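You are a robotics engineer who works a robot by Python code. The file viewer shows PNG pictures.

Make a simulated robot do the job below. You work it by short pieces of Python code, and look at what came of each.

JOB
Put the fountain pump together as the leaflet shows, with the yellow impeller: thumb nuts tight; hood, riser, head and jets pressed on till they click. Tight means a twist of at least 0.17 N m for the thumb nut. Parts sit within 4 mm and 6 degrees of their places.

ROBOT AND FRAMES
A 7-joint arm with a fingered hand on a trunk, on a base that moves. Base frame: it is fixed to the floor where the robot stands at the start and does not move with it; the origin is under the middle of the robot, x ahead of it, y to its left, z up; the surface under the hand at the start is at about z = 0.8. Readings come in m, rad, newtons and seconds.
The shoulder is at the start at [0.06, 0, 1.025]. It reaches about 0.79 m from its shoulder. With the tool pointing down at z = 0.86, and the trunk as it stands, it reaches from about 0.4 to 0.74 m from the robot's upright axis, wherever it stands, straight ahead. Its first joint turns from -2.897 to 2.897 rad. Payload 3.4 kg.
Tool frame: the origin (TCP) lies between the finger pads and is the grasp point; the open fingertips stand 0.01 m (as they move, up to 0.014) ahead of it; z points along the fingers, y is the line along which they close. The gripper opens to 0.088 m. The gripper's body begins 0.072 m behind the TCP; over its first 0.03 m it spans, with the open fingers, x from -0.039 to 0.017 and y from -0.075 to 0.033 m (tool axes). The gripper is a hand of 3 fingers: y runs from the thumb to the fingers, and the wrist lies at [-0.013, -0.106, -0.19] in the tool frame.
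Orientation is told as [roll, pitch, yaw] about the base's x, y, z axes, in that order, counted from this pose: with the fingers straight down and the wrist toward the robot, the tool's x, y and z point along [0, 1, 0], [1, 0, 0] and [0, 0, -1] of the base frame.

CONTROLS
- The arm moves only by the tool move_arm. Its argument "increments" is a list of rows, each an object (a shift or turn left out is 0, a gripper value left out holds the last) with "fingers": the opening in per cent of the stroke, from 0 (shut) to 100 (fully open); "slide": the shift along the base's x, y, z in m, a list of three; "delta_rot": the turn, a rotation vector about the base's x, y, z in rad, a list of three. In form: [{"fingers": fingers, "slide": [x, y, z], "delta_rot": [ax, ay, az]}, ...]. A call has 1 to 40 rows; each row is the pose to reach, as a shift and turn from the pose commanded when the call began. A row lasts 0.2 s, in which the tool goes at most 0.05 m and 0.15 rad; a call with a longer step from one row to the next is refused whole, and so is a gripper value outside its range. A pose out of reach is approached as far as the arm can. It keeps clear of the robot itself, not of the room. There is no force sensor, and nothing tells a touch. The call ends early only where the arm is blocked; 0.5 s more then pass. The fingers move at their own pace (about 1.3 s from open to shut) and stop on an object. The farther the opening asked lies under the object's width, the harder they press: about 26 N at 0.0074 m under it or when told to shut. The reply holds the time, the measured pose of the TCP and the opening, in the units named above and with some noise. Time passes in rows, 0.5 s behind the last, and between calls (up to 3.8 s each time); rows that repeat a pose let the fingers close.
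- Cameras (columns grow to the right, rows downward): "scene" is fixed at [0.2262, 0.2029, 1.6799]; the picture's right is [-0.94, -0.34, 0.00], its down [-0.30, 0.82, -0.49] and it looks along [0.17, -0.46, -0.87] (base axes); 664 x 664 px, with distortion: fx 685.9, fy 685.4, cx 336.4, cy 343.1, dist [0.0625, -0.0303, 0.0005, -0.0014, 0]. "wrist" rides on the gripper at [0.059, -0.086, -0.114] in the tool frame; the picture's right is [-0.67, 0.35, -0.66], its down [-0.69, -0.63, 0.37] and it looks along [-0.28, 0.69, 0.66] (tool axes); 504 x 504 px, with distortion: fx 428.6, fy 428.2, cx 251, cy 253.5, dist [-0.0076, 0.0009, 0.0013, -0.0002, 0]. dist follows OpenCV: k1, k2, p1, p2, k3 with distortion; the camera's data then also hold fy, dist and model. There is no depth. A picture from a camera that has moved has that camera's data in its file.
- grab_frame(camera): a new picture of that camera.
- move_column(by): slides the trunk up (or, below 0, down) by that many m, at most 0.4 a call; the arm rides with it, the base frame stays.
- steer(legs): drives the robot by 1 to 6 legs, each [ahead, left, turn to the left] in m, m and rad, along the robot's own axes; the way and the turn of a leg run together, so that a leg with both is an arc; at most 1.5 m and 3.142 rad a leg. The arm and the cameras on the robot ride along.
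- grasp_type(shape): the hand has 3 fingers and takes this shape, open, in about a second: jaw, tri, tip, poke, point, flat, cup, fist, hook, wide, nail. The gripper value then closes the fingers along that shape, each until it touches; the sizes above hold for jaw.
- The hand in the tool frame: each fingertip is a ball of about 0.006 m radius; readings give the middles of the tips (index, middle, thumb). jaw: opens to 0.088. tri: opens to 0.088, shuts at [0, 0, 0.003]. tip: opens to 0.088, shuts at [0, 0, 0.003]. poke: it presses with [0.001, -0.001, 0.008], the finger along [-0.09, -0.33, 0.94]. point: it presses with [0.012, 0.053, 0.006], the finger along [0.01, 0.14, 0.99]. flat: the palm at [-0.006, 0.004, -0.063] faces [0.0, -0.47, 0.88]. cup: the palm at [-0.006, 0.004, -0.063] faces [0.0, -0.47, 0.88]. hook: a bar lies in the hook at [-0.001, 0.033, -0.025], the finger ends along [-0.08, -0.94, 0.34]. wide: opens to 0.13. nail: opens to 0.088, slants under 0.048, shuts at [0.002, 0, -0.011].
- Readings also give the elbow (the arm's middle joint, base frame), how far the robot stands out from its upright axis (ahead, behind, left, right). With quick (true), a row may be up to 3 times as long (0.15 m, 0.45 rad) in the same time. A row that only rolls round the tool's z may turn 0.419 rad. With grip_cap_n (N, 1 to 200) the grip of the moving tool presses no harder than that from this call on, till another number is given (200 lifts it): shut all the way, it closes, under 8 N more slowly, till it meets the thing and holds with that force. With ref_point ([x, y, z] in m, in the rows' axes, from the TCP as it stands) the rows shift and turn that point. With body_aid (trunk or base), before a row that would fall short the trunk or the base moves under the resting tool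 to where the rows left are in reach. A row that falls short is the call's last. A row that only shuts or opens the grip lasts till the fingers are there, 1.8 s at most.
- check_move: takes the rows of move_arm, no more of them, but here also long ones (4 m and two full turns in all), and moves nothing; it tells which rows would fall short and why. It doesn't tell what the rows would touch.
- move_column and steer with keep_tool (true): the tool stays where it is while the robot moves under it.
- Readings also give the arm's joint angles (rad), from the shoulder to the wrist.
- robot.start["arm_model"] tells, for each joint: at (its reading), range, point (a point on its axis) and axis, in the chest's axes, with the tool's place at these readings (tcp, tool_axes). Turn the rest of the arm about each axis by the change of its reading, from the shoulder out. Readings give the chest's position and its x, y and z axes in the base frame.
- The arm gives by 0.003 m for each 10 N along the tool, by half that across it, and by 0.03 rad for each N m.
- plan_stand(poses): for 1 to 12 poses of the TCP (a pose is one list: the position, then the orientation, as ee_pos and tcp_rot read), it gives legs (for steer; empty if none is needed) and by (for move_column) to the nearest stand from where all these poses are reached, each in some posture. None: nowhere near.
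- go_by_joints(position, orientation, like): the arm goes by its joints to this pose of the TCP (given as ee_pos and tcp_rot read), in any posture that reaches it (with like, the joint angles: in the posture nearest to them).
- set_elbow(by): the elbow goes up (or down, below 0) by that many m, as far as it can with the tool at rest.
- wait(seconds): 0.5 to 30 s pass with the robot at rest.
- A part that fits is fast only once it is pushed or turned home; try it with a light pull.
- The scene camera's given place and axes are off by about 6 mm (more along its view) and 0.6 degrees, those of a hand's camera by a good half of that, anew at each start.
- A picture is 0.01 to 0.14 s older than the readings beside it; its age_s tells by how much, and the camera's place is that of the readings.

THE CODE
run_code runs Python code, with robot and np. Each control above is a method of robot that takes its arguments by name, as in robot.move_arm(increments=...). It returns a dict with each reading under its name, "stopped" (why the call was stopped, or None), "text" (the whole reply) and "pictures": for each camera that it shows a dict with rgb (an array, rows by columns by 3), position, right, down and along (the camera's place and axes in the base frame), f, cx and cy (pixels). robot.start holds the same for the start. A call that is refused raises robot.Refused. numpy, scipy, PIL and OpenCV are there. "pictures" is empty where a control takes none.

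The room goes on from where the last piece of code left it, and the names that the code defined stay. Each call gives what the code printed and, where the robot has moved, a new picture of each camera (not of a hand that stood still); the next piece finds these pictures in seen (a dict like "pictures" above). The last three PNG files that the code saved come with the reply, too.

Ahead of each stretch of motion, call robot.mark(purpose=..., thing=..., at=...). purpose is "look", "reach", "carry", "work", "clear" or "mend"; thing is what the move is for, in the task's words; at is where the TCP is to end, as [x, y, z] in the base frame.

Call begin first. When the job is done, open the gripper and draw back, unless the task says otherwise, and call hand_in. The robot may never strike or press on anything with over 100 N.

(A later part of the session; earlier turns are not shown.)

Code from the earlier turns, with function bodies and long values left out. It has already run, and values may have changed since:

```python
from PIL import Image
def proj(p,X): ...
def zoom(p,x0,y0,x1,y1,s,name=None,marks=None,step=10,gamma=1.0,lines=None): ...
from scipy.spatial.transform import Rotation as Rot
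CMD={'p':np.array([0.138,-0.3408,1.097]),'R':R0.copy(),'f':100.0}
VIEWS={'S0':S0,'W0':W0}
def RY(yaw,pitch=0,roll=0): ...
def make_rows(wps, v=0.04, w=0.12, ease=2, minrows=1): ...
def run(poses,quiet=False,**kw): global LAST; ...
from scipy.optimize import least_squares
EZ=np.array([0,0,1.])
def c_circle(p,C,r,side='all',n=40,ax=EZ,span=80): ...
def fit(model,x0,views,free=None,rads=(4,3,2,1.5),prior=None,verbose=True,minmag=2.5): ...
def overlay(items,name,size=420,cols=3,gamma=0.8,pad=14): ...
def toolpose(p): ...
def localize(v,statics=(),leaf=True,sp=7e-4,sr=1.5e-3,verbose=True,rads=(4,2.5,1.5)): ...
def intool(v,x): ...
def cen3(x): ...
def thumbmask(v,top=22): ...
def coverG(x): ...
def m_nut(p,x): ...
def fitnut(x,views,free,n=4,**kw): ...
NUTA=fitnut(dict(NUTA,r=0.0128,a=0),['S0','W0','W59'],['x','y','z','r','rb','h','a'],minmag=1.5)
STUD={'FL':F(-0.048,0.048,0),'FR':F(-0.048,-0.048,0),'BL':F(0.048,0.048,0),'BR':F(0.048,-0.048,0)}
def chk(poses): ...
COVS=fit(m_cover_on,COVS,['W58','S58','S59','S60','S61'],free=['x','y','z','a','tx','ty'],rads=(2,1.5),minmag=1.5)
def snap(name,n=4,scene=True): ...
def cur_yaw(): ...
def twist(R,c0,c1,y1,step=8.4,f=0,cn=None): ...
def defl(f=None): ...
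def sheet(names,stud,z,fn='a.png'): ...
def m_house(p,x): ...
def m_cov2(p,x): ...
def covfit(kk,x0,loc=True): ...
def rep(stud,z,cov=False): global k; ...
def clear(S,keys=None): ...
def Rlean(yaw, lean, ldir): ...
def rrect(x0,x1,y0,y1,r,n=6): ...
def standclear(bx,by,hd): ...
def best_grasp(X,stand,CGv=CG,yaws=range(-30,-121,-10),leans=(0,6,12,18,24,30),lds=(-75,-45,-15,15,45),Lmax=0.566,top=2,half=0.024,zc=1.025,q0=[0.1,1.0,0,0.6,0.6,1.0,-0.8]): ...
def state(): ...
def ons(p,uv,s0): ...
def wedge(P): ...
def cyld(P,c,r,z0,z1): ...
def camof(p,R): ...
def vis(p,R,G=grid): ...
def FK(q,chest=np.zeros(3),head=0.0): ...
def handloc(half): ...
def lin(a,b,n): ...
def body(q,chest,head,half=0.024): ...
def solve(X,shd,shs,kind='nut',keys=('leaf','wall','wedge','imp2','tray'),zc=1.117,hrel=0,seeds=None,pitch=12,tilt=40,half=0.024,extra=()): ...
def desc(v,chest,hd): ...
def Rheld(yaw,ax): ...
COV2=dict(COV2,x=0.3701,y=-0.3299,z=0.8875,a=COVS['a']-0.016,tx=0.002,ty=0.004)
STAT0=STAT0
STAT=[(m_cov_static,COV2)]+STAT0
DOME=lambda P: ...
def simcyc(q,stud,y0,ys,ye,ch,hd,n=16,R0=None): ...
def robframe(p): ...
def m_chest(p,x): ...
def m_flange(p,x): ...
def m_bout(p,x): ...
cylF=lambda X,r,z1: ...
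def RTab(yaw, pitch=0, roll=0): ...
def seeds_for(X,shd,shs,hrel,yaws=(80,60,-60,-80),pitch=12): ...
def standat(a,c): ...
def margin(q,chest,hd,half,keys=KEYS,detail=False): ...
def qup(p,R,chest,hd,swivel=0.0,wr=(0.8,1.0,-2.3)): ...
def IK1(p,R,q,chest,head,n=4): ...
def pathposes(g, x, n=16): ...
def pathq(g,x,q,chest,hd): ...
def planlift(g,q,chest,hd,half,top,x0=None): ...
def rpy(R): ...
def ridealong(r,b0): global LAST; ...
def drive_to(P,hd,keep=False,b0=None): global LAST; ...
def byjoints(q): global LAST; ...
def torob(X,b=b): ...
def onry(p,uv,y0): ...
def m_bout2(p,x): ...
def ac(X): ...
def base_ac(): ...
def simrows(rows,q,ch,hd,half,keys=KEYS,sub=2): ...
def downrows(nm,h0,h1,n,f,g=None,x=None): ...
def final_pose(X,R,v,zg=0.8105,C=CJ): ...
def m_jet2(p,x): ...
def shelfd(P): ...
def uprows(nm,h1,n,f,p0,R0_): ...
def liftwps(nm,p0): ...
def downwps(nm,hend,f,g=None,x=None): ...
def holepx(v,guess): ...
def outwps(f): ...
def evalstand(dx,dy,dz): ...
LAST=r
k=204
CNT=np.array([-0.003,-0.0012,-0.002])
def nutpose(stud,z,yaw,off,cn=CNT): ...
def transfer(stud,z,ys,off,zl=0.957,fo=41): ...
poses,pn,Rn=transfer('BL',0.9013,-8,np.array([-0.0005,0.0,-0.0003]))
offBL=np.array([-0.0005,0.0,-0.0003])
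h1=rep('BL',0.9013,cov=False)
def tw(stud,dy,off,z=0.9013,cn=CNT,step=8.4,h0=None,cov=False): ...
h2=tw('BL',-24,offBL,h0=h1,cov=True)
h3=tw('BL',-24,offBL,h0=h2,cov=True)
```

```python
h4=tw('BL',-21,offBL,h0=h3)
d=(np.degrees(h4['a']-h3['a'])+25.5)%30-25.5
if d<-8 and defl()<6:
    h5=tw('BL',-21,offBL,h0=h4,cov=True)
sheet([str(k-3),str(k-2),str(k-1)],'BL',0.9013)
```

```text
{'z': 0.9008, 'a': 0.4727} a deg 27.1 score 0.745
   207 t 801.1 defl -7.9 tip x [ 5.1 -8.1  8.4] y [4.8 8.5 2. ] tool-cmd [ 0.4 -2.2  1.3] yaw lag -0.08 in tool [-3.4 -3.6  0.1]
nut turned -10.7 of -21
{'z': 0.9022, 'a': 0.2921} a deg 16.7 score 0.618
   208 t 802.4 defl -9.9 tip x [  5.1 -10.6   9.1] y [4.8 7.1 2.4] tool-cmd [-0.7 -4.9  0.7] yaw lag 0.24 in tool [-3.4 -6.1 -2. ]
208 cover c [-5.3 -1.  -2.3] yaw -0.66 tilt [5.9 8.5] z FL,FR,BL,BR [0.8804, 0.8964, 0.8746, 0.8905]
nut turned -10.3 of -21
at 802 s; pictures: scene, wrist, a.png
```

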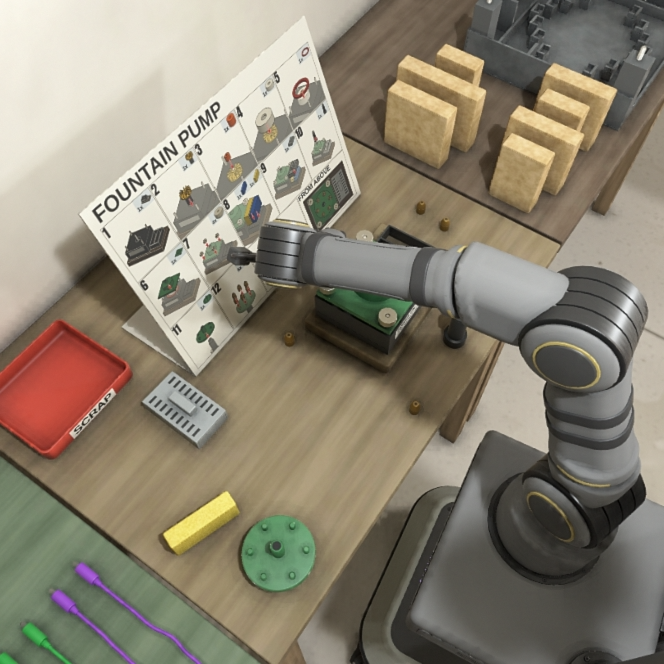

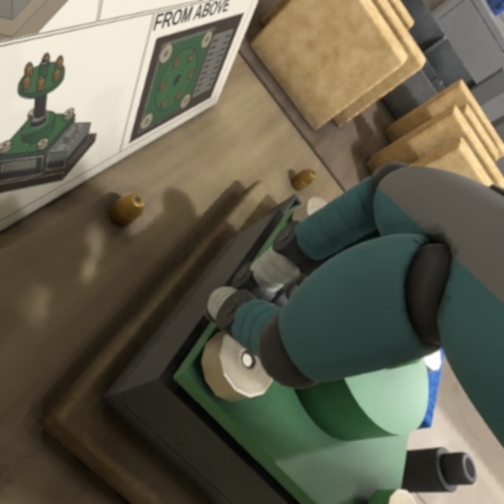

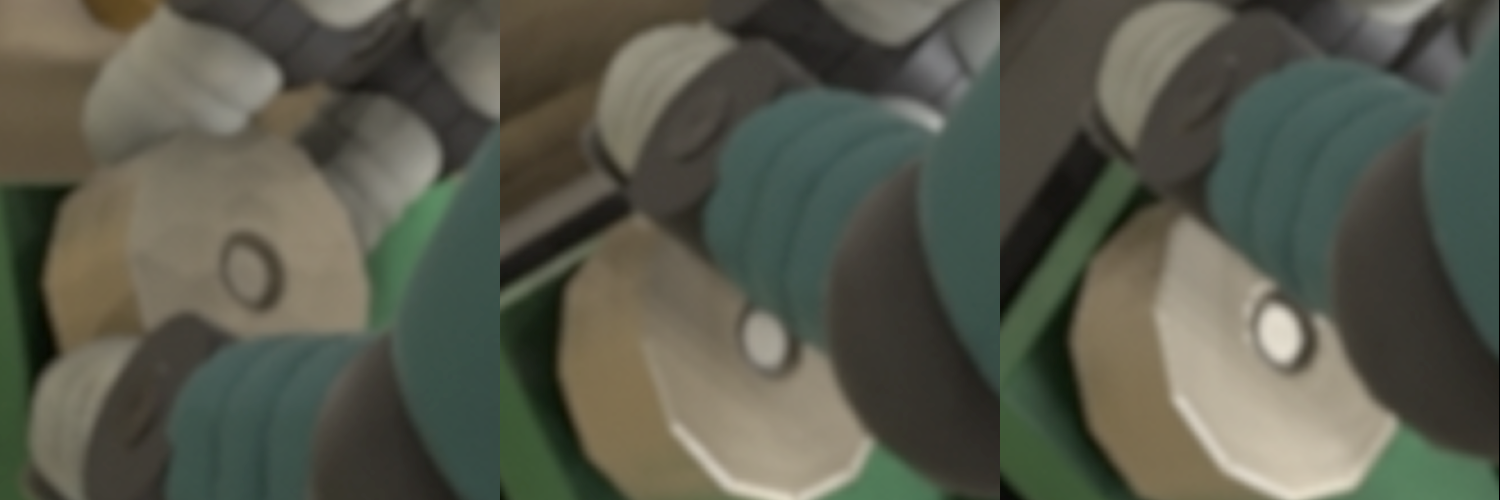

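```python
print(LAST['fingertips'],LAST['ee_pos'],CMD['p'])
print([(m.__name__,{a:round(float(b),4) for a,b in x.items()}) for m,x in STAT])
print([(m.__name__) for m,x in STAT0])
a=zoom(VIEWS['S206'],280,210,470,400,3.5,step=20); b=zoom(VIEWS['S207'],280,210,470,400,3.5,step=20); c=zoom(VIEWS['S208'],280,210,470,400,3.5,step=20)
o=Image.new('RGB',(a.width*3,a.height)); o.paste(a,(0,0)); o.paste(b,(a.width,0)); o.paste(c,(2*a.width,0)); o.save('a.png')
Image.fromarray(VIEWS['W208']['rgb']).resize((1008,1008),Image.BICUBIC).save('b.png')
```

```text
[[0.0051, 0.0048, 0.0028], [-0.0106, 0.0071, 0.0024], [0.0091, 0.0024, -0.002]] [0.4311, -0.3009, 0.8998] [ 0.4316 -0.2968  0.8996]
[('m_cov_static', {'x': 0.3701, 'y': -0.3299, 'z': 0.8875, 'a': -0.2594, 'hp': 0.0599, 's': 0.048, 'rh': 0.0038, 'hd': 0.0265, 'rd': 0.0344, 'hn': 0.0408, 'rn0': 0.0053, 'tx': 0.002, 'ty': 0.004, 'th': 0.006}), ('m_box', {'x': 0.5552, 'y': -0.0839, 'z': 0.8242, 'a': -0.2918, 'la': 0.0995, 'lb': 0.0587, 'h': 0.0252}), ('m_box', {'x': 0.4617, 'y': 0.0501, 'z': 0.8409, 'a': -2.1588, 'la': 0.09, 'lb': 0.0218, 'h': 0.0389}), ('m_jet', {'x': 0.465, 'y': -0.2388, 'z': 0.8219, 'rb': 0.0018, 'rt': 0.0018, 'r': 0.0074, 'h': 0.0219, 'hc': 0.008}), ('m_jet', {'x': 0.2604, 'y': -0.1985, 'z': 0.8226, 'rb': 0.0018, 'rt': 0.0018, 'r': 0.0074, 'h': 0.0219, 'hc': 0.008}), ('m_jet', {'x': 0.4729, 'y': -0.3888, 'z': 0.8223, 'rb': 0.0018, 'rt': 0.0018, 'r': 0.0074, 'h': 0.0219, 'hc': 0.008}), ('m_jet', {'x': 0.24, 'y': -0.4447, 'z': 0.8213, 'rb': 0.0018, 'rt': 0.0018, 'r': 0.0074, 'h': 0.0219, 'hc': 0.008}), ('m_house', {'x': 0.3702, 'y': -0.3303, 'z': 0.875, 'a': -0.2414, 'h': 0.0619, 's': 0.0479, 'rw': 0.0141, 'rs': 0.0028, 'zs': 0.9068, 'ru': 0.003, 'zu': 0.9015})]
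['m_box', 'm_box', 'm_jet', 'm_jet', 'm_jet', 'm_jet', 'm_house']
at 802 s; pictures: a.png, b.png
```

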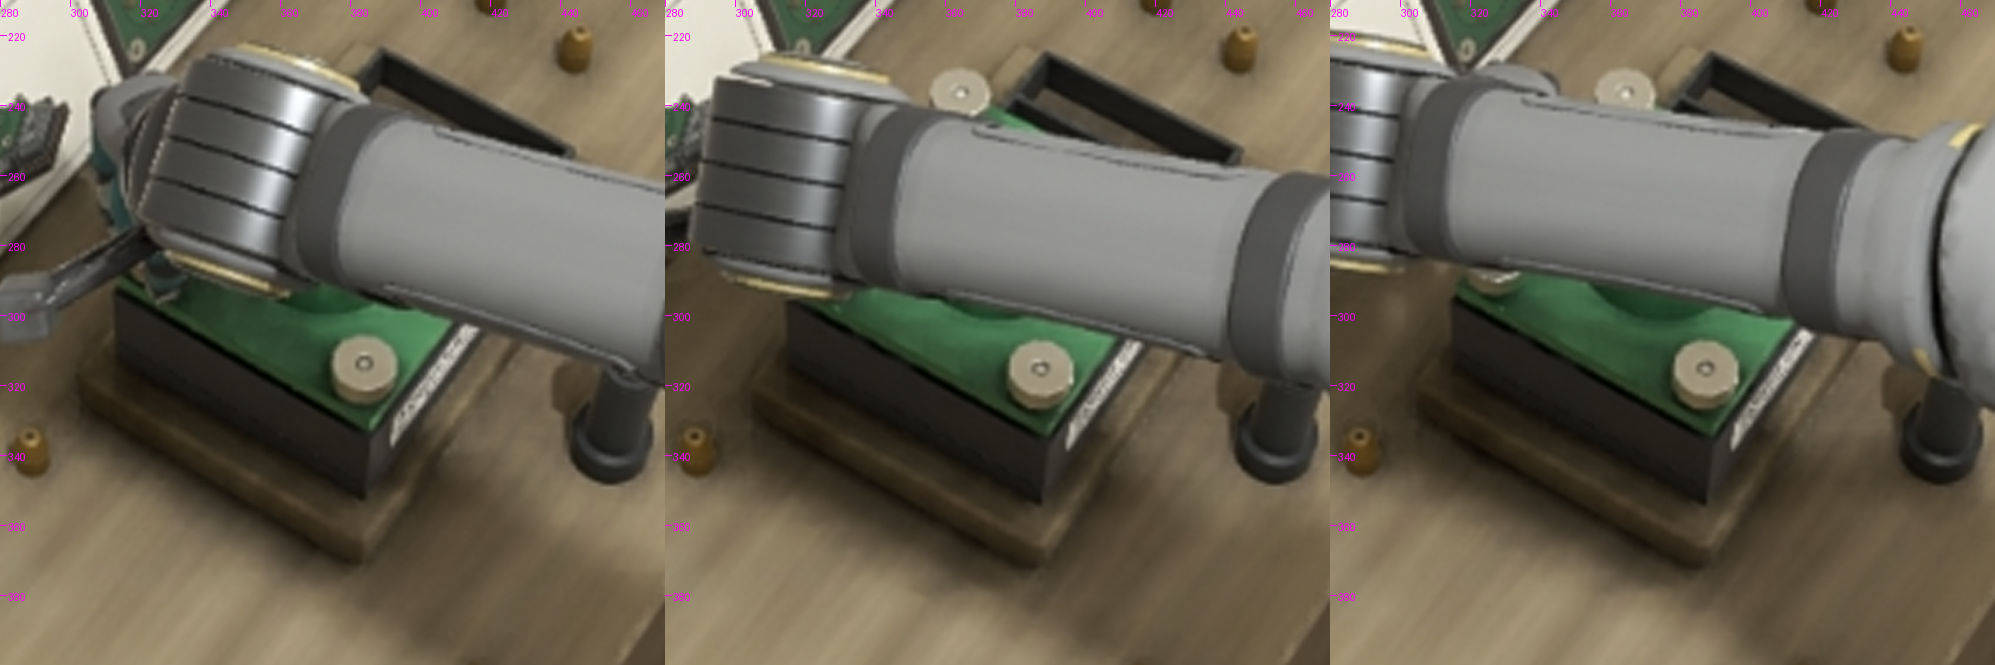

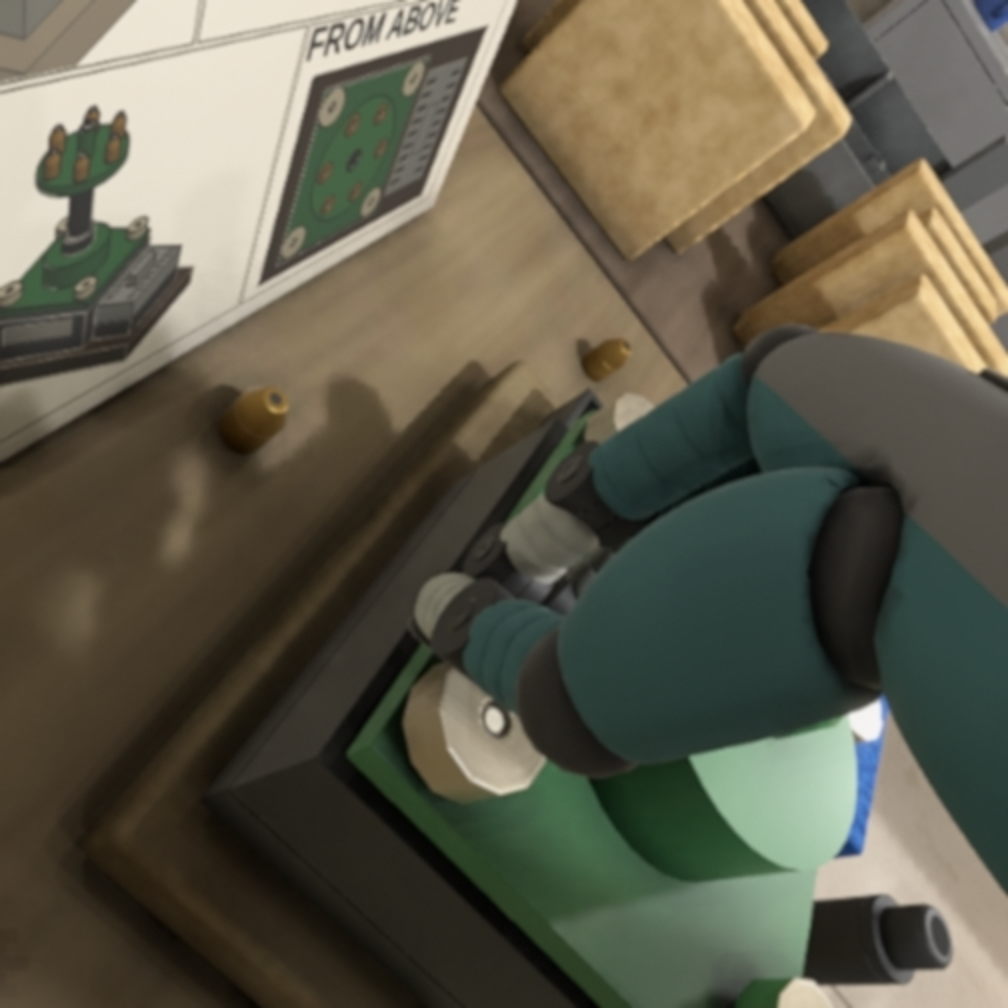

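```python
def m_nuttop(p,x):
    c=np.array([x['x'],x['y'],x['z']]); return [c_circle(p,c,0.0124,'far',n=24,span=100),c_circle(p,c,0.003,n=16),c_circle(p,c-EZ*0.0093,0.0124,'near',n=16,span=70)]
for v,ss in [('S203',['FL','BL']),('S204',['FL','FR']),('S205',['FL']),('S206',['FL']),('S207',['FL','BR']),('S208',['FL','BR'])]:
    for s in ss:
        d=np.array([-0.003,0.001]) if v>='S207' else np.zeros(2)
        x=fit(m_nuttop,dict(x=STUD[s][0]+d[0],y=STUD[s][1]+d[1],z=0.9017),[v],free=['x','y'],rads=(3,2,1.5),verbose=False)
        print(v,s,np.round(1000*(np.array([x['x'],x['y']])-STUD[s][:2]),2))
HOUSE=STAT0[-1][1]; STATF=STAT0[:-1]
for kk in ['205','206','207','208']:
    localize('W'+kk,STATF,sp=7e-4,sr=1.5e-3)
    x=dict(HOUSE); 
    if kk>='207': x['x']-=0.003; x['y']+=0.001
    xs=fit(m_house,x,['S'+kk],free=['x','y','a'],rads=(3,2,1.5),verbose=False)
    xw=fit(m_house,x,['W'+kk,'S'+kk],free=['x','y','a'],rads=(6,4,3,2,1.5),verbose=False)
    print(kk,[np.round([1000*(a['x']-HOUSE['x']),1000*(a['y']-HOUSE['y']),np.degrees(a['a']-HOUSE['a'])],2) for a in (xs,xw)])
overlay([('W208',m_house,xw),('S208',m_house,xw)],'a.png',size=700)
```

```text
S203 FL [ 0.09 -0.2 ]
S203 BL [-0.03 -0.03]
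S204 FL [ 0.08 -0.27]
S204 FR [0.16 0.17]
S205 FL [ 0.21 -0.22]
S206 FL [ 0.16 -0.2 ]
S207 FL [-4.8   0.48]
S207 BR [-2.23  2.38]
S208 FL [-4.77  0.55]
S208 BR [-2.21  2.44]
W205 leaf 70 edges 83 med 0.41 corr [-0.3  0.   0.3 -1.7  0.1 -1.2] sd [0.16 0.19 0.07] tool [ 0.4312 -0.2921  0.8987] tool-cmd mm [-0.2  1.1 -0.9] deg [0.01 0.03 0.09]
Traceback (most recent call last):
  File "code198", line 15, in <module>
    xw=fit(m_house,x,['W'+kk,'S'+kk],free=['x','y','a'],rads=(6,4,3,2,1.5),verbose=False)
  File "code11", line 36, in fit
    s=least_squares(f,[x[k] for k in free],loss='cauchy',f_scale=0.4 if rad<2.5 else 1.0,x_scale=1e-3,diff_step=None); x.update(zip(free,s.x))
  File "code11", line 33, in f
    o=[(((proj(p,cat(model(p,z))[0])-e)*nr).sum(1))[ok] for p,e,nr,ok in Dd]
          ~~~~~~~~~~~~~~~~~~~~~~~~~~^~
ValueError: operands could not be broadcast together with shapes (48,2) (24,2)
at 802 s; pictures: none, as the robot has not moved
```

```python
STUD_0={s:np.array(v) for s,v in STUD.items()}; COV2_0=dict(COV2); HOUSE_0=dict(HOUSE); COVST_0=dict(STAT[0][1]); PC0=np.array([0.3702,-0.3303]); COVS_0=dict(COVS)
PUMP=np.zeros(3)
def pmap(p,P=None):
    P=PUMP if P is None else P; c,s=np.cos(P[2]),np.sin(P[2]); d=np.array(p[:2])-PC0
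    return PC0+P[:2]+np.array([c*d[0]-s*d[1],s*d[0]+c*d[1]])
def setpump(P):
    PUMP[:]=P
    for s in STUD: STUD[s][:2]=pmap(STUD_0[s])
    for d,d0 in ((COV2,COV2_0),(HOUSE,HOUSE_0),(STAT[0][1],COVST_0),(COVS,COVS_0)):
        d['x'],d['y']=pmap([d0['x'],d0['y']]); d['a']=d0['a']+P[2]
print(STAT[-1][1] is HOUSE, COV2 is STAT[0][1], COVS is COV2, COVS)
SB={'FL':np.array([0.00013,-0.00022]),'BL':np.array([0,0.]),'FR':np.array([0.00016,0.00017]),'BR':np.array([0,0.])}
def pumpfit(v,studs,upd=True):
    obs={}
    for s in studs:
        x=fit(m_nuttop,dict(x=STUD[s][0],y=STUD[s][1],z=0.9017),[v],free=['x','y'],rads=(4,3,2,1.5),verbose=False); obs[s]=np.array([x['x'],x['y']])-SB[s]
    f=lambda P: np.r_[np.concatenate([(pmap(STUD_0[s],P)-o)/0.0002 for s,o in obs.items()]),(P[2]-PUMP[2])/0.03]
    s_=least_squares(f,PUMP.copy(),x_scale=1e-3); print(v,'pump',np.round([1000*s_.x[0],1000*s_.x[1],np.degrees(s_.x[2])],2),'res',np.round(s_.fun*0.2,2))
    if upd: setpump(s_.x)
setpump(np.array([-0.00355,0.0016,0.0233])); pumpfit('S208',['FL','BR'])
print(STUD)
for kk in ['207','208']:
    localize('W'+kk,STAT,sp=5e-4,sr=1e-3); covfit(kk,COV2)
    h=fitnut(dict(NUTA,x=STUD['BL'][0],y=STUD['BL'][1],z=0.9017,a=0,rb=0),['W'+kk],['z','a'],n=5,minmag=1.5,rads=(4,3,2,1.5)); print(intool('W'+kk,h)[0], 'rel',np.degrees(h['a']-PUMP[2])%30)
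overlay([('W208',m_cov2,COV2),('W208',m_nut,h),('S208',m_cov2,COV2)],'a.png',size=600)
```

```text
True True False {'x': np.float64(0.37077047245678985), 'y': np.float64(-0.3304114999614981), 'z': np.float64(0.8877312271642943), 'a': np.float64(-0.24335079428523543), 'hp': np.float64(0.05988955919356225), 's': np.float64(0.04798624337263288), 'rh': np.float64(0.0038373605189994074), 'hd': np.float64(0.026522839101833166), 'rd': np.float64(0.03437525722947927), 'hn': np.float64(0.040788373333508515), 'rn0': np.float64(0.00532575312480894), 'tx': np.float64(0.0007907012797236507), 'ty': np.float64(0.004031321132246172)}
S208 pump [-3.55  1.62  1.33] res [ 0.01 -0.01 -0.01  0.01 -0.  ]
{'FL': array([ 0.3302, -0.2714,  0.    ]), 'FR': array([ 0.3094, -0.3651,  0.    ]), 'BL': array([ 0.4239, -0.2922,  0.    ]), 'BR': array([ 0.4032, -0.3859,  0.    ])}
W207 leaf 68 edges 182 med 0.56 corr [-0.7  1.  -0.6  0.3 -0.9  0.1] sd [0.09 0.09 0.07] tool [ 0.4325 -0.298   0.9007] tool-cmd mm [ 0.5 -2.4  1.1] deg [-0.44 -0.23 -0.09]
207 cover c [-0.3  2.   0.7] yaw -0.16 tilt [0.5  0.89] z FL,FR,BL,BR [0.8879, 0.8895, 0.8874, 0.8891]
{'z': 0.9013, 'a': -0.0126} a deg 29.3 score 0.624
[-0.007  -0.0074 -0.0006] rel 27.946641376770074
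W208 leaf 34 edges 161 med 0.64 corr [-0.2  0.6 -0.1 -1.8  0.2  2. ] sd [0.12 0.12 0.07] tool [ 0.431  -0.3018  0.8997] tool-cmd mm [-0.6 -5.1  0.1] deg [-0.73 -0.1   0.15]
208 cover c [-0.8  1.9 -0.1] yaw -0.57 tilt [0.98 0.22] z FL,FR,BL,BR [0.888, 0.8887, 0.8865, 0.8872]
{'z': 0.9015, 'a': -0.2471} a deg 15.8 score 0.561
[-0.0083 -0.0082 -0.0016] rel 14.506725268374446
at 802 s; pictures: a.png
```

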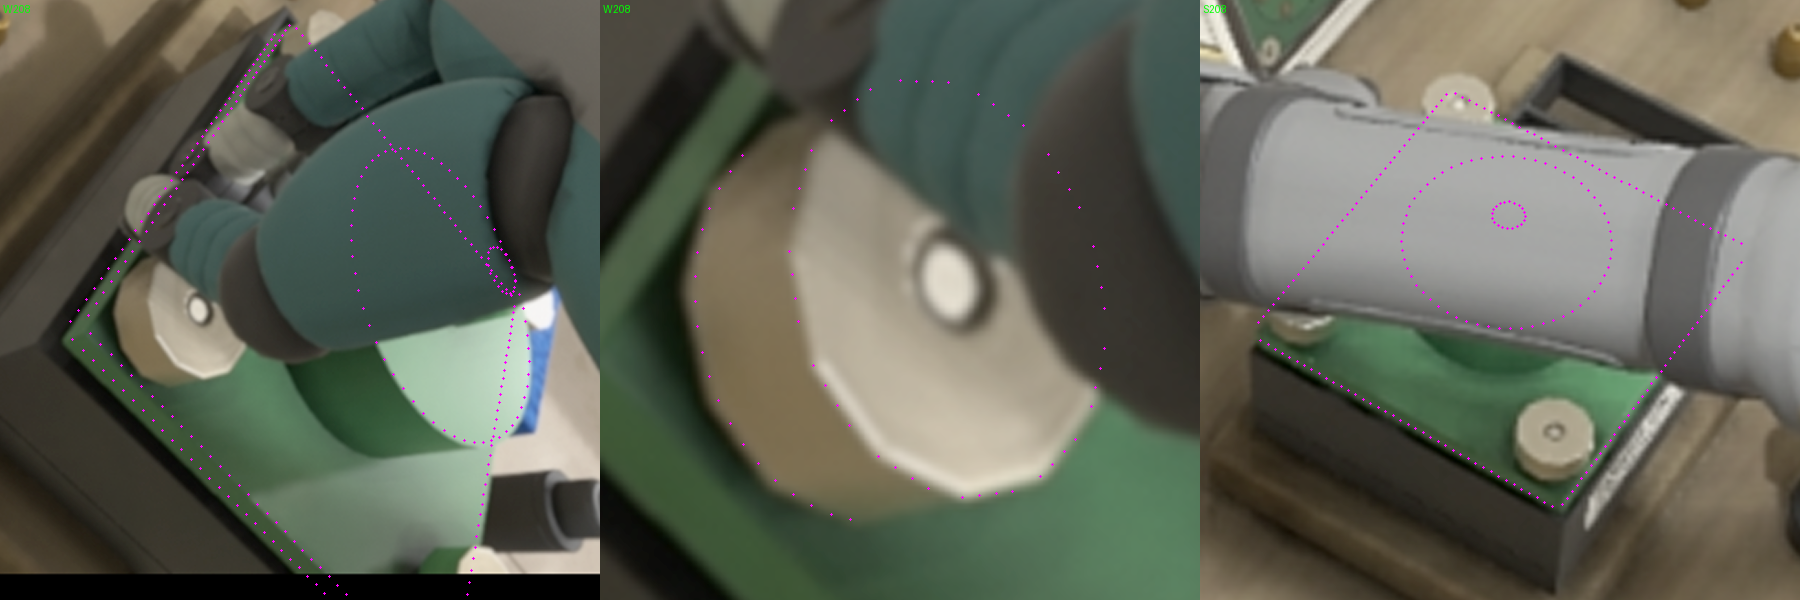

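```python
def nutov(items,fn='a.png',size=500):
    im=Image.new('RGB',(size*min(3,len(items)),size*int(np.ceil(len(items)/3))))
    for i,(kk,h) in enumerate(items):
        p=VIEWS['W'+kk]; G,a=coverG(h); V=np.array([G(h['r']*np.cos(t),h['r']*np.sin(t),0) for t in np.arange(12)*np.pi/6]); V2=V-EZ*h['h']
        c=proj(p,cen3(h))[0]
        im.paste(zoom(p,c[0]-55,c[1]-55,c[0]+55,c[1]+55,size/110,gamma=0.7,step=0,marks=list(proj(p,V))+list(proj(p,V2))),(size*(i%3),size*(i//3)))
    im.save(fn)
hh={}
for kk in ['207','208']:
    hh[kk]=fitnut(dict(NUTA,x=STUD['BL'][0],y=STUD['BL'][1],z=0.9017,a=0,rb=0),['W'+kk],['x','y','a'],n=5,minmag=1.5,rads=(4,3,2,1.5))
nutov([('204',h1),('205',h2),('206',h3),('207',hh['207']),('208',hh['208'])],size=600)
```

```text
{'x': 0.4243, 'y': -0.292, 'a': -0.0974} a deg 24.4 score 0.58
{'x': 0.4241, 'y': -0.2923, 'a': -0.1409} a deg 21.9 score 0.518
at 802 s; pictures: a.png
```

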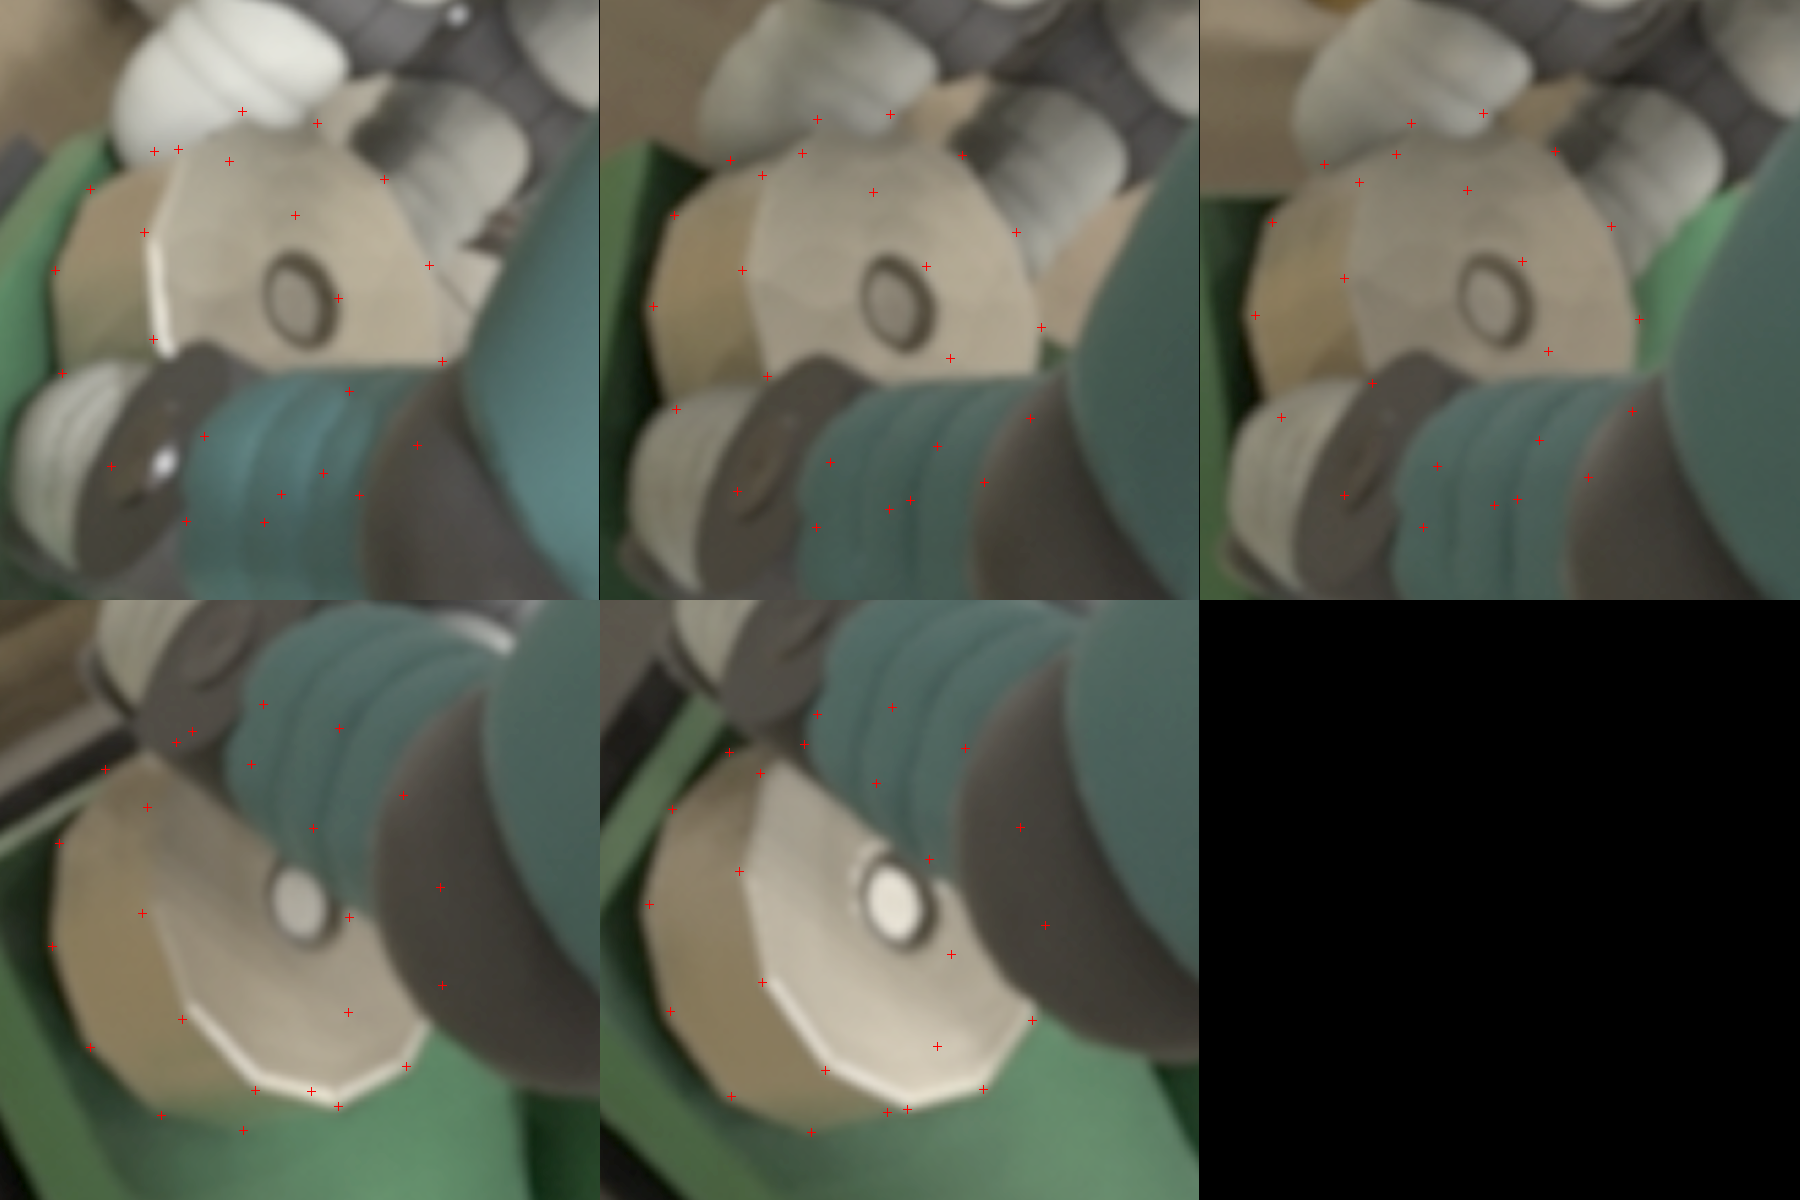

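```python
CNT=np.array([-0.0018,-0.0012,-0.002])
p=CMD['p'].copy(); R=CMD['R']; ty=R[:,1]
offBL=np.array([-0.0002,0.0011,-0.0006])
pn,Rn=nutpose('BL',0.9015,-52,offBL,CNT)
robot.mark(purpose='mend',thing='back-left thumb nut (thumb slipped off)',at=[float(a) for a in pn])
poses=[(p+ty*0.005+EZ*0.001,R,0),(p+ty*0.006+EZ*0.008,R,0),(p+ty*0.004+EZ*0.016,R,0),(p+EZ*0.019,RY(-94),41)]
sv=dict(CMD); CMD['p'],CMD['R'],CMD['f']=poses[-1]
poses+=make_rows([(pn+EZ*0.019,RY(-60)),(pn+EZ*0.012,Rn),(pn,Rn)],v=0.012,w=0.14,ease=1); CMD.update(sv)
poses+=[(pn,Rn,41),(pn,Rn,0),(pn,Rn,0)]
print(len(poses))
r=run(poses,grip_cap_n=24)
def rep2(stud,z=0.9016,h0=None,dy=None,pf=None):
    global k
    kk=str(k); k+=1; snap(kk); thumbmask('W'+kk,22)
    if pf: pumpfit('S'+kk,pf)
    localize('W'+kk,STAT,sp=5e-4,sr=1e-3,verbose=False); t,Rt=toolpose(VIEWS['W'+kk]); f=np.array(LAST['fingertips'])
    h=fitnut(dict(NUTA,x=STUD[stud][0],y=STUD[stud][1],z=z,a=0,rb=0),['W'+kk],['x','y','a'],n=6,minmag=1.5,rads=(4,3,2,1.5)); h['k']=kk
    print('  ',kk,'t',LAST['t'],'defl',round(defl(),1),'tip x',np.round(1000*f[:,0],1),'y',np.round(1000*f[:,1],1),'z',np.round(1000*f[:,2],1),'tool-cmd',np.round(1000*(t-CMD['p']),1),'lag',np.round(np.degrees(Rot.from_matrix(Rt@CMD['R'].T).as_rotvec()),2),'in tool',np.round(1000*intool('W'+kk,h)[0],1),'nut-stud',np.round(1000*(cen3(h)-STUD[stud])[:2],1))
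    if h0 is not None:
        d=(np.degrees(h['a']-h0['a'])-dy/2+15)%30-15+dy/2; print('   nut turned',round(d,1),'of',dy); h['d']=d
    return h
g1=rep2('BL',pf=['FL'])
nutov([(g1['k'],g1)])
```

```text
15
t 806.7 ee [0.4243, -0.293, 0.8991] rot [ -0.3  -0.2 -52.2] w 0.017 cmd [ 0.4263 -0.2931  0.9001] stopped None q [0.532, -0.059, 0.307, 2.056, -0.546, 0.653, 0.934]
S209 pump [-3.48  1.64  1.33] res [0. 0. 0.]
{'x': 0.424, 'y': -0.2927, 'a': -0.129} a deg 22.6 score 0.415
   209 t 806.7 defl -0.2 tip x [  6.1 -10.    0.3] y [ 14.1  10.8 -17.6] z [3.7 3.3 2.6] tool-cmd [-1.7 -0.9 -0.3] lag [-0.37  0.21 -0.31] in tool [ 0.3 -1.4 -1.8] nut-stud [-0.  -0.5]
at 807 s; pictures: scene, wrist, a.png
```

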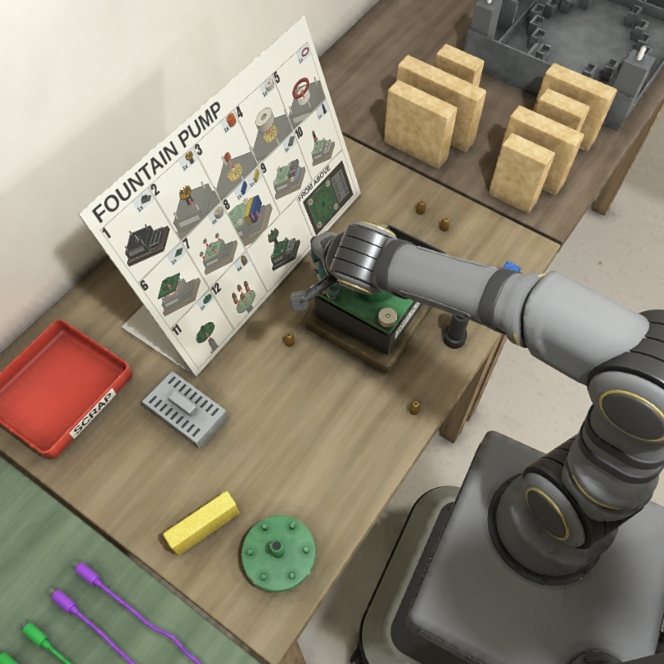

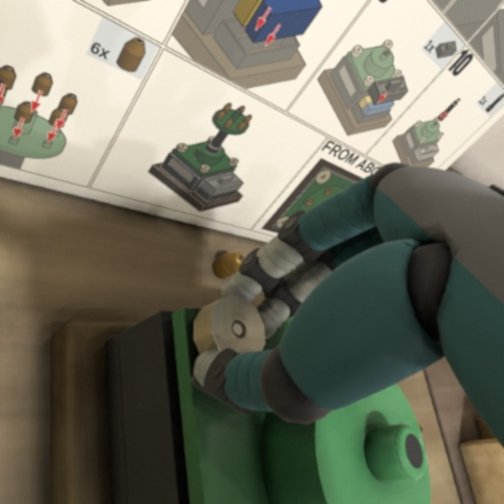

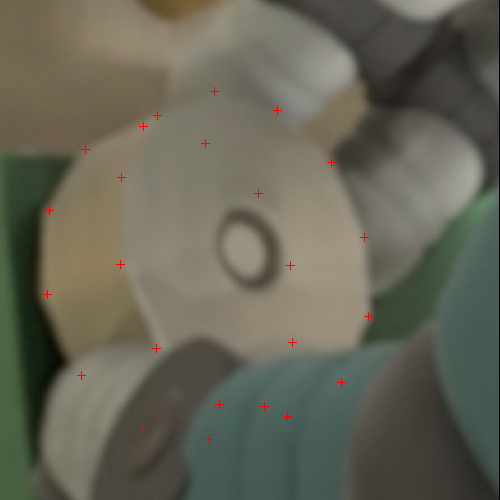

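```python
def tw2(stud,dy,h0,cn=None,step=6.5,dx=0,pf=None):
    cn=CNT if cn is None else cn
    c=CMD['p']+CMD['R']@cn
    run(twist(CMD['R'],c,c+dx*(RY(cur_yaw()+dy)[:,0]),cur_yaw()+dy,step=step,cn=cn),quiet=True)
    return rep2(stud,h0=h0,dy=dy,pf=pf)
robot.mark(purpose='work',thing='back-left thumb nut',at=[float(a) for a in CMD['p']])
g2=tw2('BL',-16,g1)
items=[(g1['k'],g1),(g2['k'],g2)]
if -2<defl()<4.5:
    g3=tw2('BL',-13,g2,pf=['FL']); items.append((g3['k'],g3))
nutov(items)
```

```text
{'x': 0.4239, 'y': -0.2925, 'a': 0.3608} a deg 20.7 score 0.603
   210 t 808.0 defl 3.4 tip x [ 6.5 -8.9 -2.6] y [ 12.9  11.6 -17.3] z [2.8 2.2 1.8] tool-cmd [-1.5 -0.3 -0.1] lag [-0.35  0.18  0.25] in tool [-0.1 -1.7 -1.6] nut-stud [-0.1 -0.3]
   nut turned -1.9 of -16
S211 pump [-3.55  1.49  1.33] res [0. 0. 0.]
{'x': 0.4246, 'y': -0.2923, 'a': -0.0135} a deg 29.2 score 0.605
   211 t 808.9 defl 6.0 tip x [ 8.  -9.5 -4.8] y [ 11.1  10.  -16.4] z [3.  2.6 1.7] tool-cmd [-2.7 -0.4 -0.9] lag [-0.51  0.08  0.41] in tool [ 1.6 -2.  -2.4] nut-stud [0.6 0. ]
   nut turned -21.4 of -13
at 809 s; pictures: scene, wrist, a.png
```

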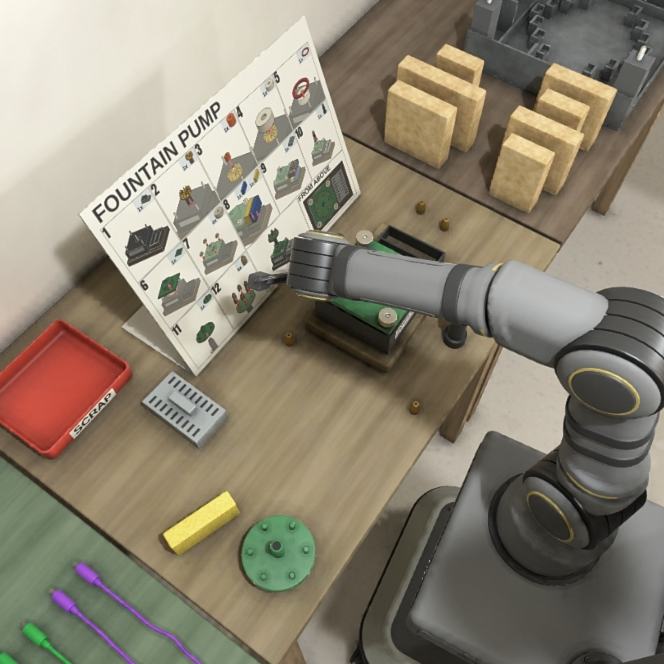

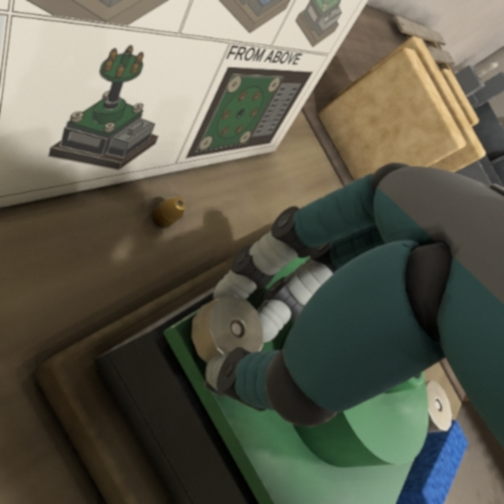

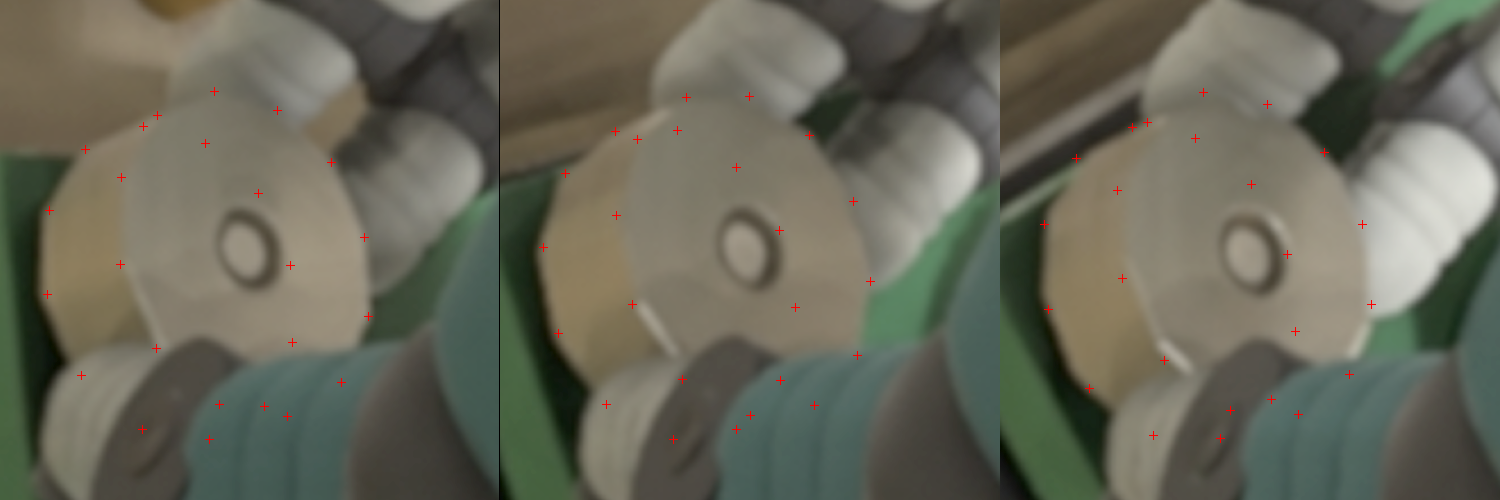

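```python
def transfer(stud,z,ys,off,zl=0.957,fo=41,back=8):
    p=CMD['p']; y0=cur_yaw(); R1=RY(y0+back)
    pn,Rn=nutpose(stud,z,ys,off,CNT)
    poses=[(p,RY(y0+back/2),CMD['f']),(p,RY(y0+back),fo)]
    sv=dict(CMD); CMD['p'],CMD['R'],CMD['f']=poses[-1]
    dy=ys-(y0+back)
    a=np.r_[p[:2],zl-0.018]; b=np.r_[pn[:2],zl-0.018]
    wps=[(a,RY(y0+back+0.08*dy)),(np.r_[(0.75*p+0.25*pn)[:2],zl],RY(y0+back+0.32*dy)),(np.r_[(0.25*p+0.75*pn)[:2],zl],RY(y0+back+0.7*dy)),(b,RY(ys-0.03*dy)),(pn+EZ*0.012,Rn)]
    poses+=make_rows(wps,v=0.035,w=0.14,ease=1)
    CMD.update(sv)
    return poses,pn,Rn
offFL=np.array([-0.0008,0.0004,-0.0004])
poses,pn,Rn=transfer('FL',0.9015,72,offFL,zl=0.952)
q,ch,hd=state()
ext=twist(Rn,pn+Rn@CNT,pn+Rn@CNT,-5,cn=CNT)
qs,ms=simrows(poses+[(pn,Rn,0)]+ext,q,ch,hd,0.024,keys=('leaf','wall','riser'))
print(len(poses),ms); print(np.round(np.array(qs)[::3],2))
chk([(a,b) for a,b,c in poses[::2]+ext[::2]])
```

```text
22 [100, 98, 101, 105, 106, 111, 117, 124, 130, 131, 124, 118, 112, 107, 102, 99, 95, 90, 85, 81, 76, 70, 67, 66, 64, 62, 61, 60, 60, 61, 62, 64, 66, 68]
[[ 0.47  0.07  0.37  1.92 -0.74  0.99  1.49]
 [ 0.52 -0.05  0.34  1.93 -0.57  0.85  1.07]
 [ 0.5  -0.18  0.18  2.01 -0.17  0.68  0.34]
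 [ 0.37 -0.23 -0.09  2.05  0.25  0.71 -0.45]
 [ 0.27 -0.21 -0.3   2.03  0.51  0.92 -1.06]
 [ 0.24 -0.12 -0.42  1.94  0.62  1.2  -1.51]
 [ 0.24 -0.01 -0.47  1.85  0.63  1.47 -1.89]
 [ 0.24  0.13 -0.46  1.81  0.61  1.57 -2.2 ]
 [ 0.24  0.07 -0.48  1.92  0.65  1.43 -2.08]
 [ 0.23 -0.1  -0.47  2.09  0.66  1.16 -1.75]
 [ 0.27 -0.27 -0.38  2.24  0.59  0.88 -1.34]
 [ 0.37 -0.38 -0.21  2.34  0.46  0.68 -0.91]]
    every row is in reach
at 809 s; pictures: scene, wrist
```

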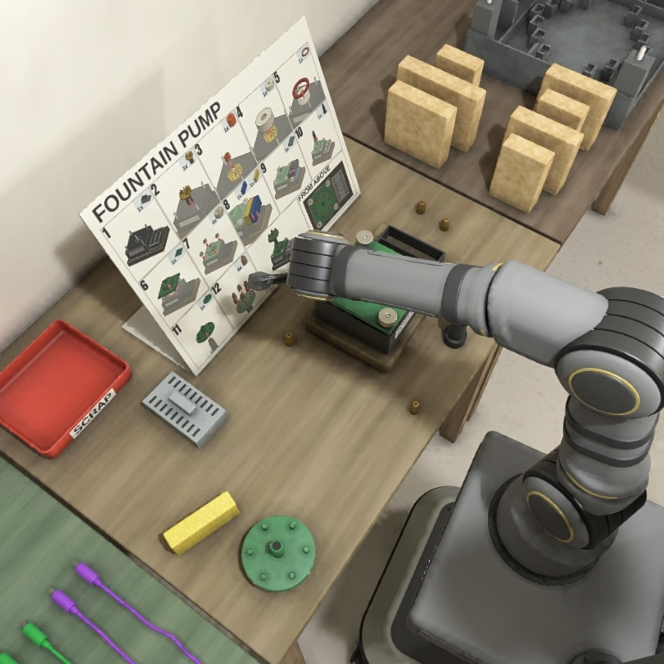

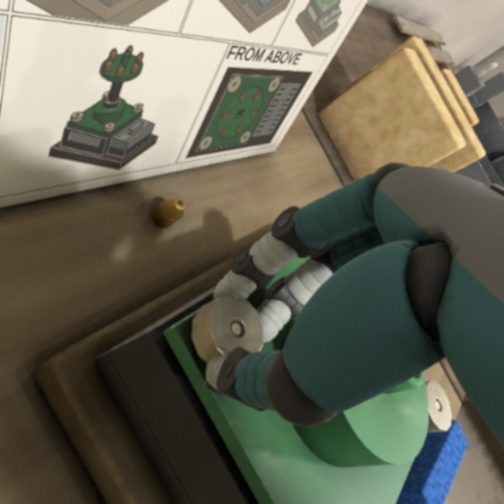

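```python
robot.mark(purpose='reach',thing='front-left thumb nut',at=[float(a) for a in pn])
r=run(poses+[(pn,Rn,41),(pn,Rn,41),(pn,Rn,0),(pn,Rn,0)],grip_cap_n=24)
g1=rep2('FL',pf=['BL'])
nutov([(g1['k'],g1)])
```

```text
t 815.7 ee [0.3269, -0.2704, 0.8979] rot [ 0.  -0.1 72. ] w 0.0187 cmd [ 0.3297 -0.2702  0.8999] stopped None q [0.3, 0.138, -0.41, 1.852, 0.609, 1.538, -2.225]
S212 pump [-3.41  1.16  1.33] res [0. 0. 0.]
{'x': 0.331, 'y': -0.2713, 'a': -0.0395} a deg 27.7 score 0.381
   212 t 815.7 defl 0.1 tip x [ 4.7 -8.9 -0.2] y [ 13.1  16.3 -14.6] z [3.  2.4 1.6] tool-cmd [-2.7 -0.6 -1.5] lag [ 0.14  0.07 -0.11] in tool [-3.9  0.9 -3.2] nut-stud [0.6 0.6]
at 816 s; pictures: scene, wrist, a.png
```

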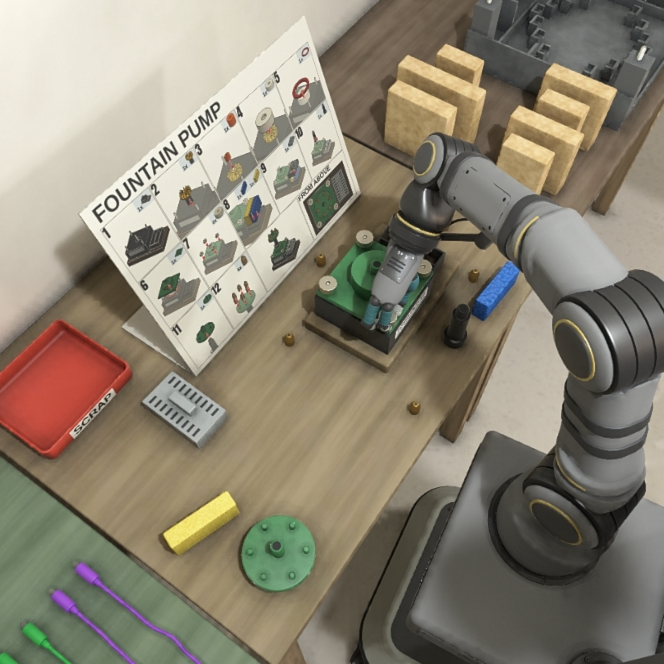

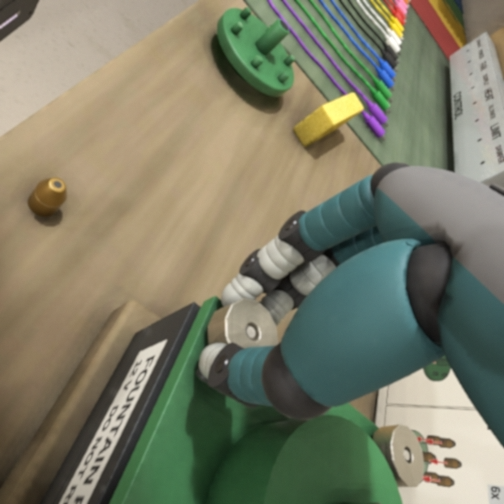

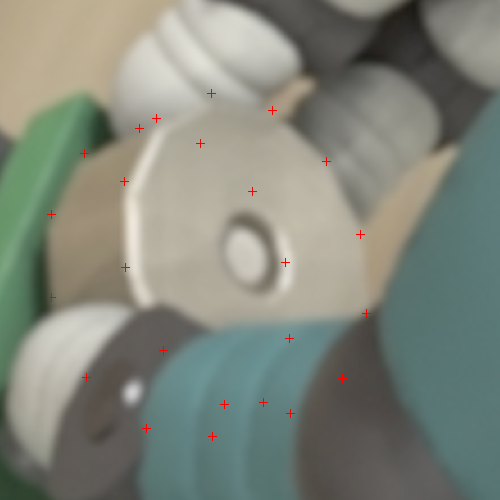

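```python
pumpfit('S212',['BL','BR'])
robot.mark(purpose='work',thing='front-left thumb nut',at=[float(a) for a in CMD['p']])
g2=tw2('FL',-18,g1,dx=-0.0012)
items=[(g1['k'],g1),(g2['k'],g2)]
nutov(items)
```

```text
S212 pump [-3.41  1.51  1.24] res [ 0.06  0.26 -0.06 -0.26 -0.01]
{'x': 0.3309, 'y': -0.2715, 'a': 0.1829} a deg 10.5 score 0.385
   213 t 817.0 defl -1.2 tip x [  4.9 -10.1   0.6] y [ 12.7  14.3 -13.8] z [3.5 2.6 1.9] tool-cmd [-4.3  0.8 -1.2] lag [-0.07  0.17  0.7 ] in tool [-4.3  0.9 -2.9] nut-stud [ 0.5 -0. ]
   nut turned -17.3 of -18
at 817 s; pictures: scene, wrist, a.png
```

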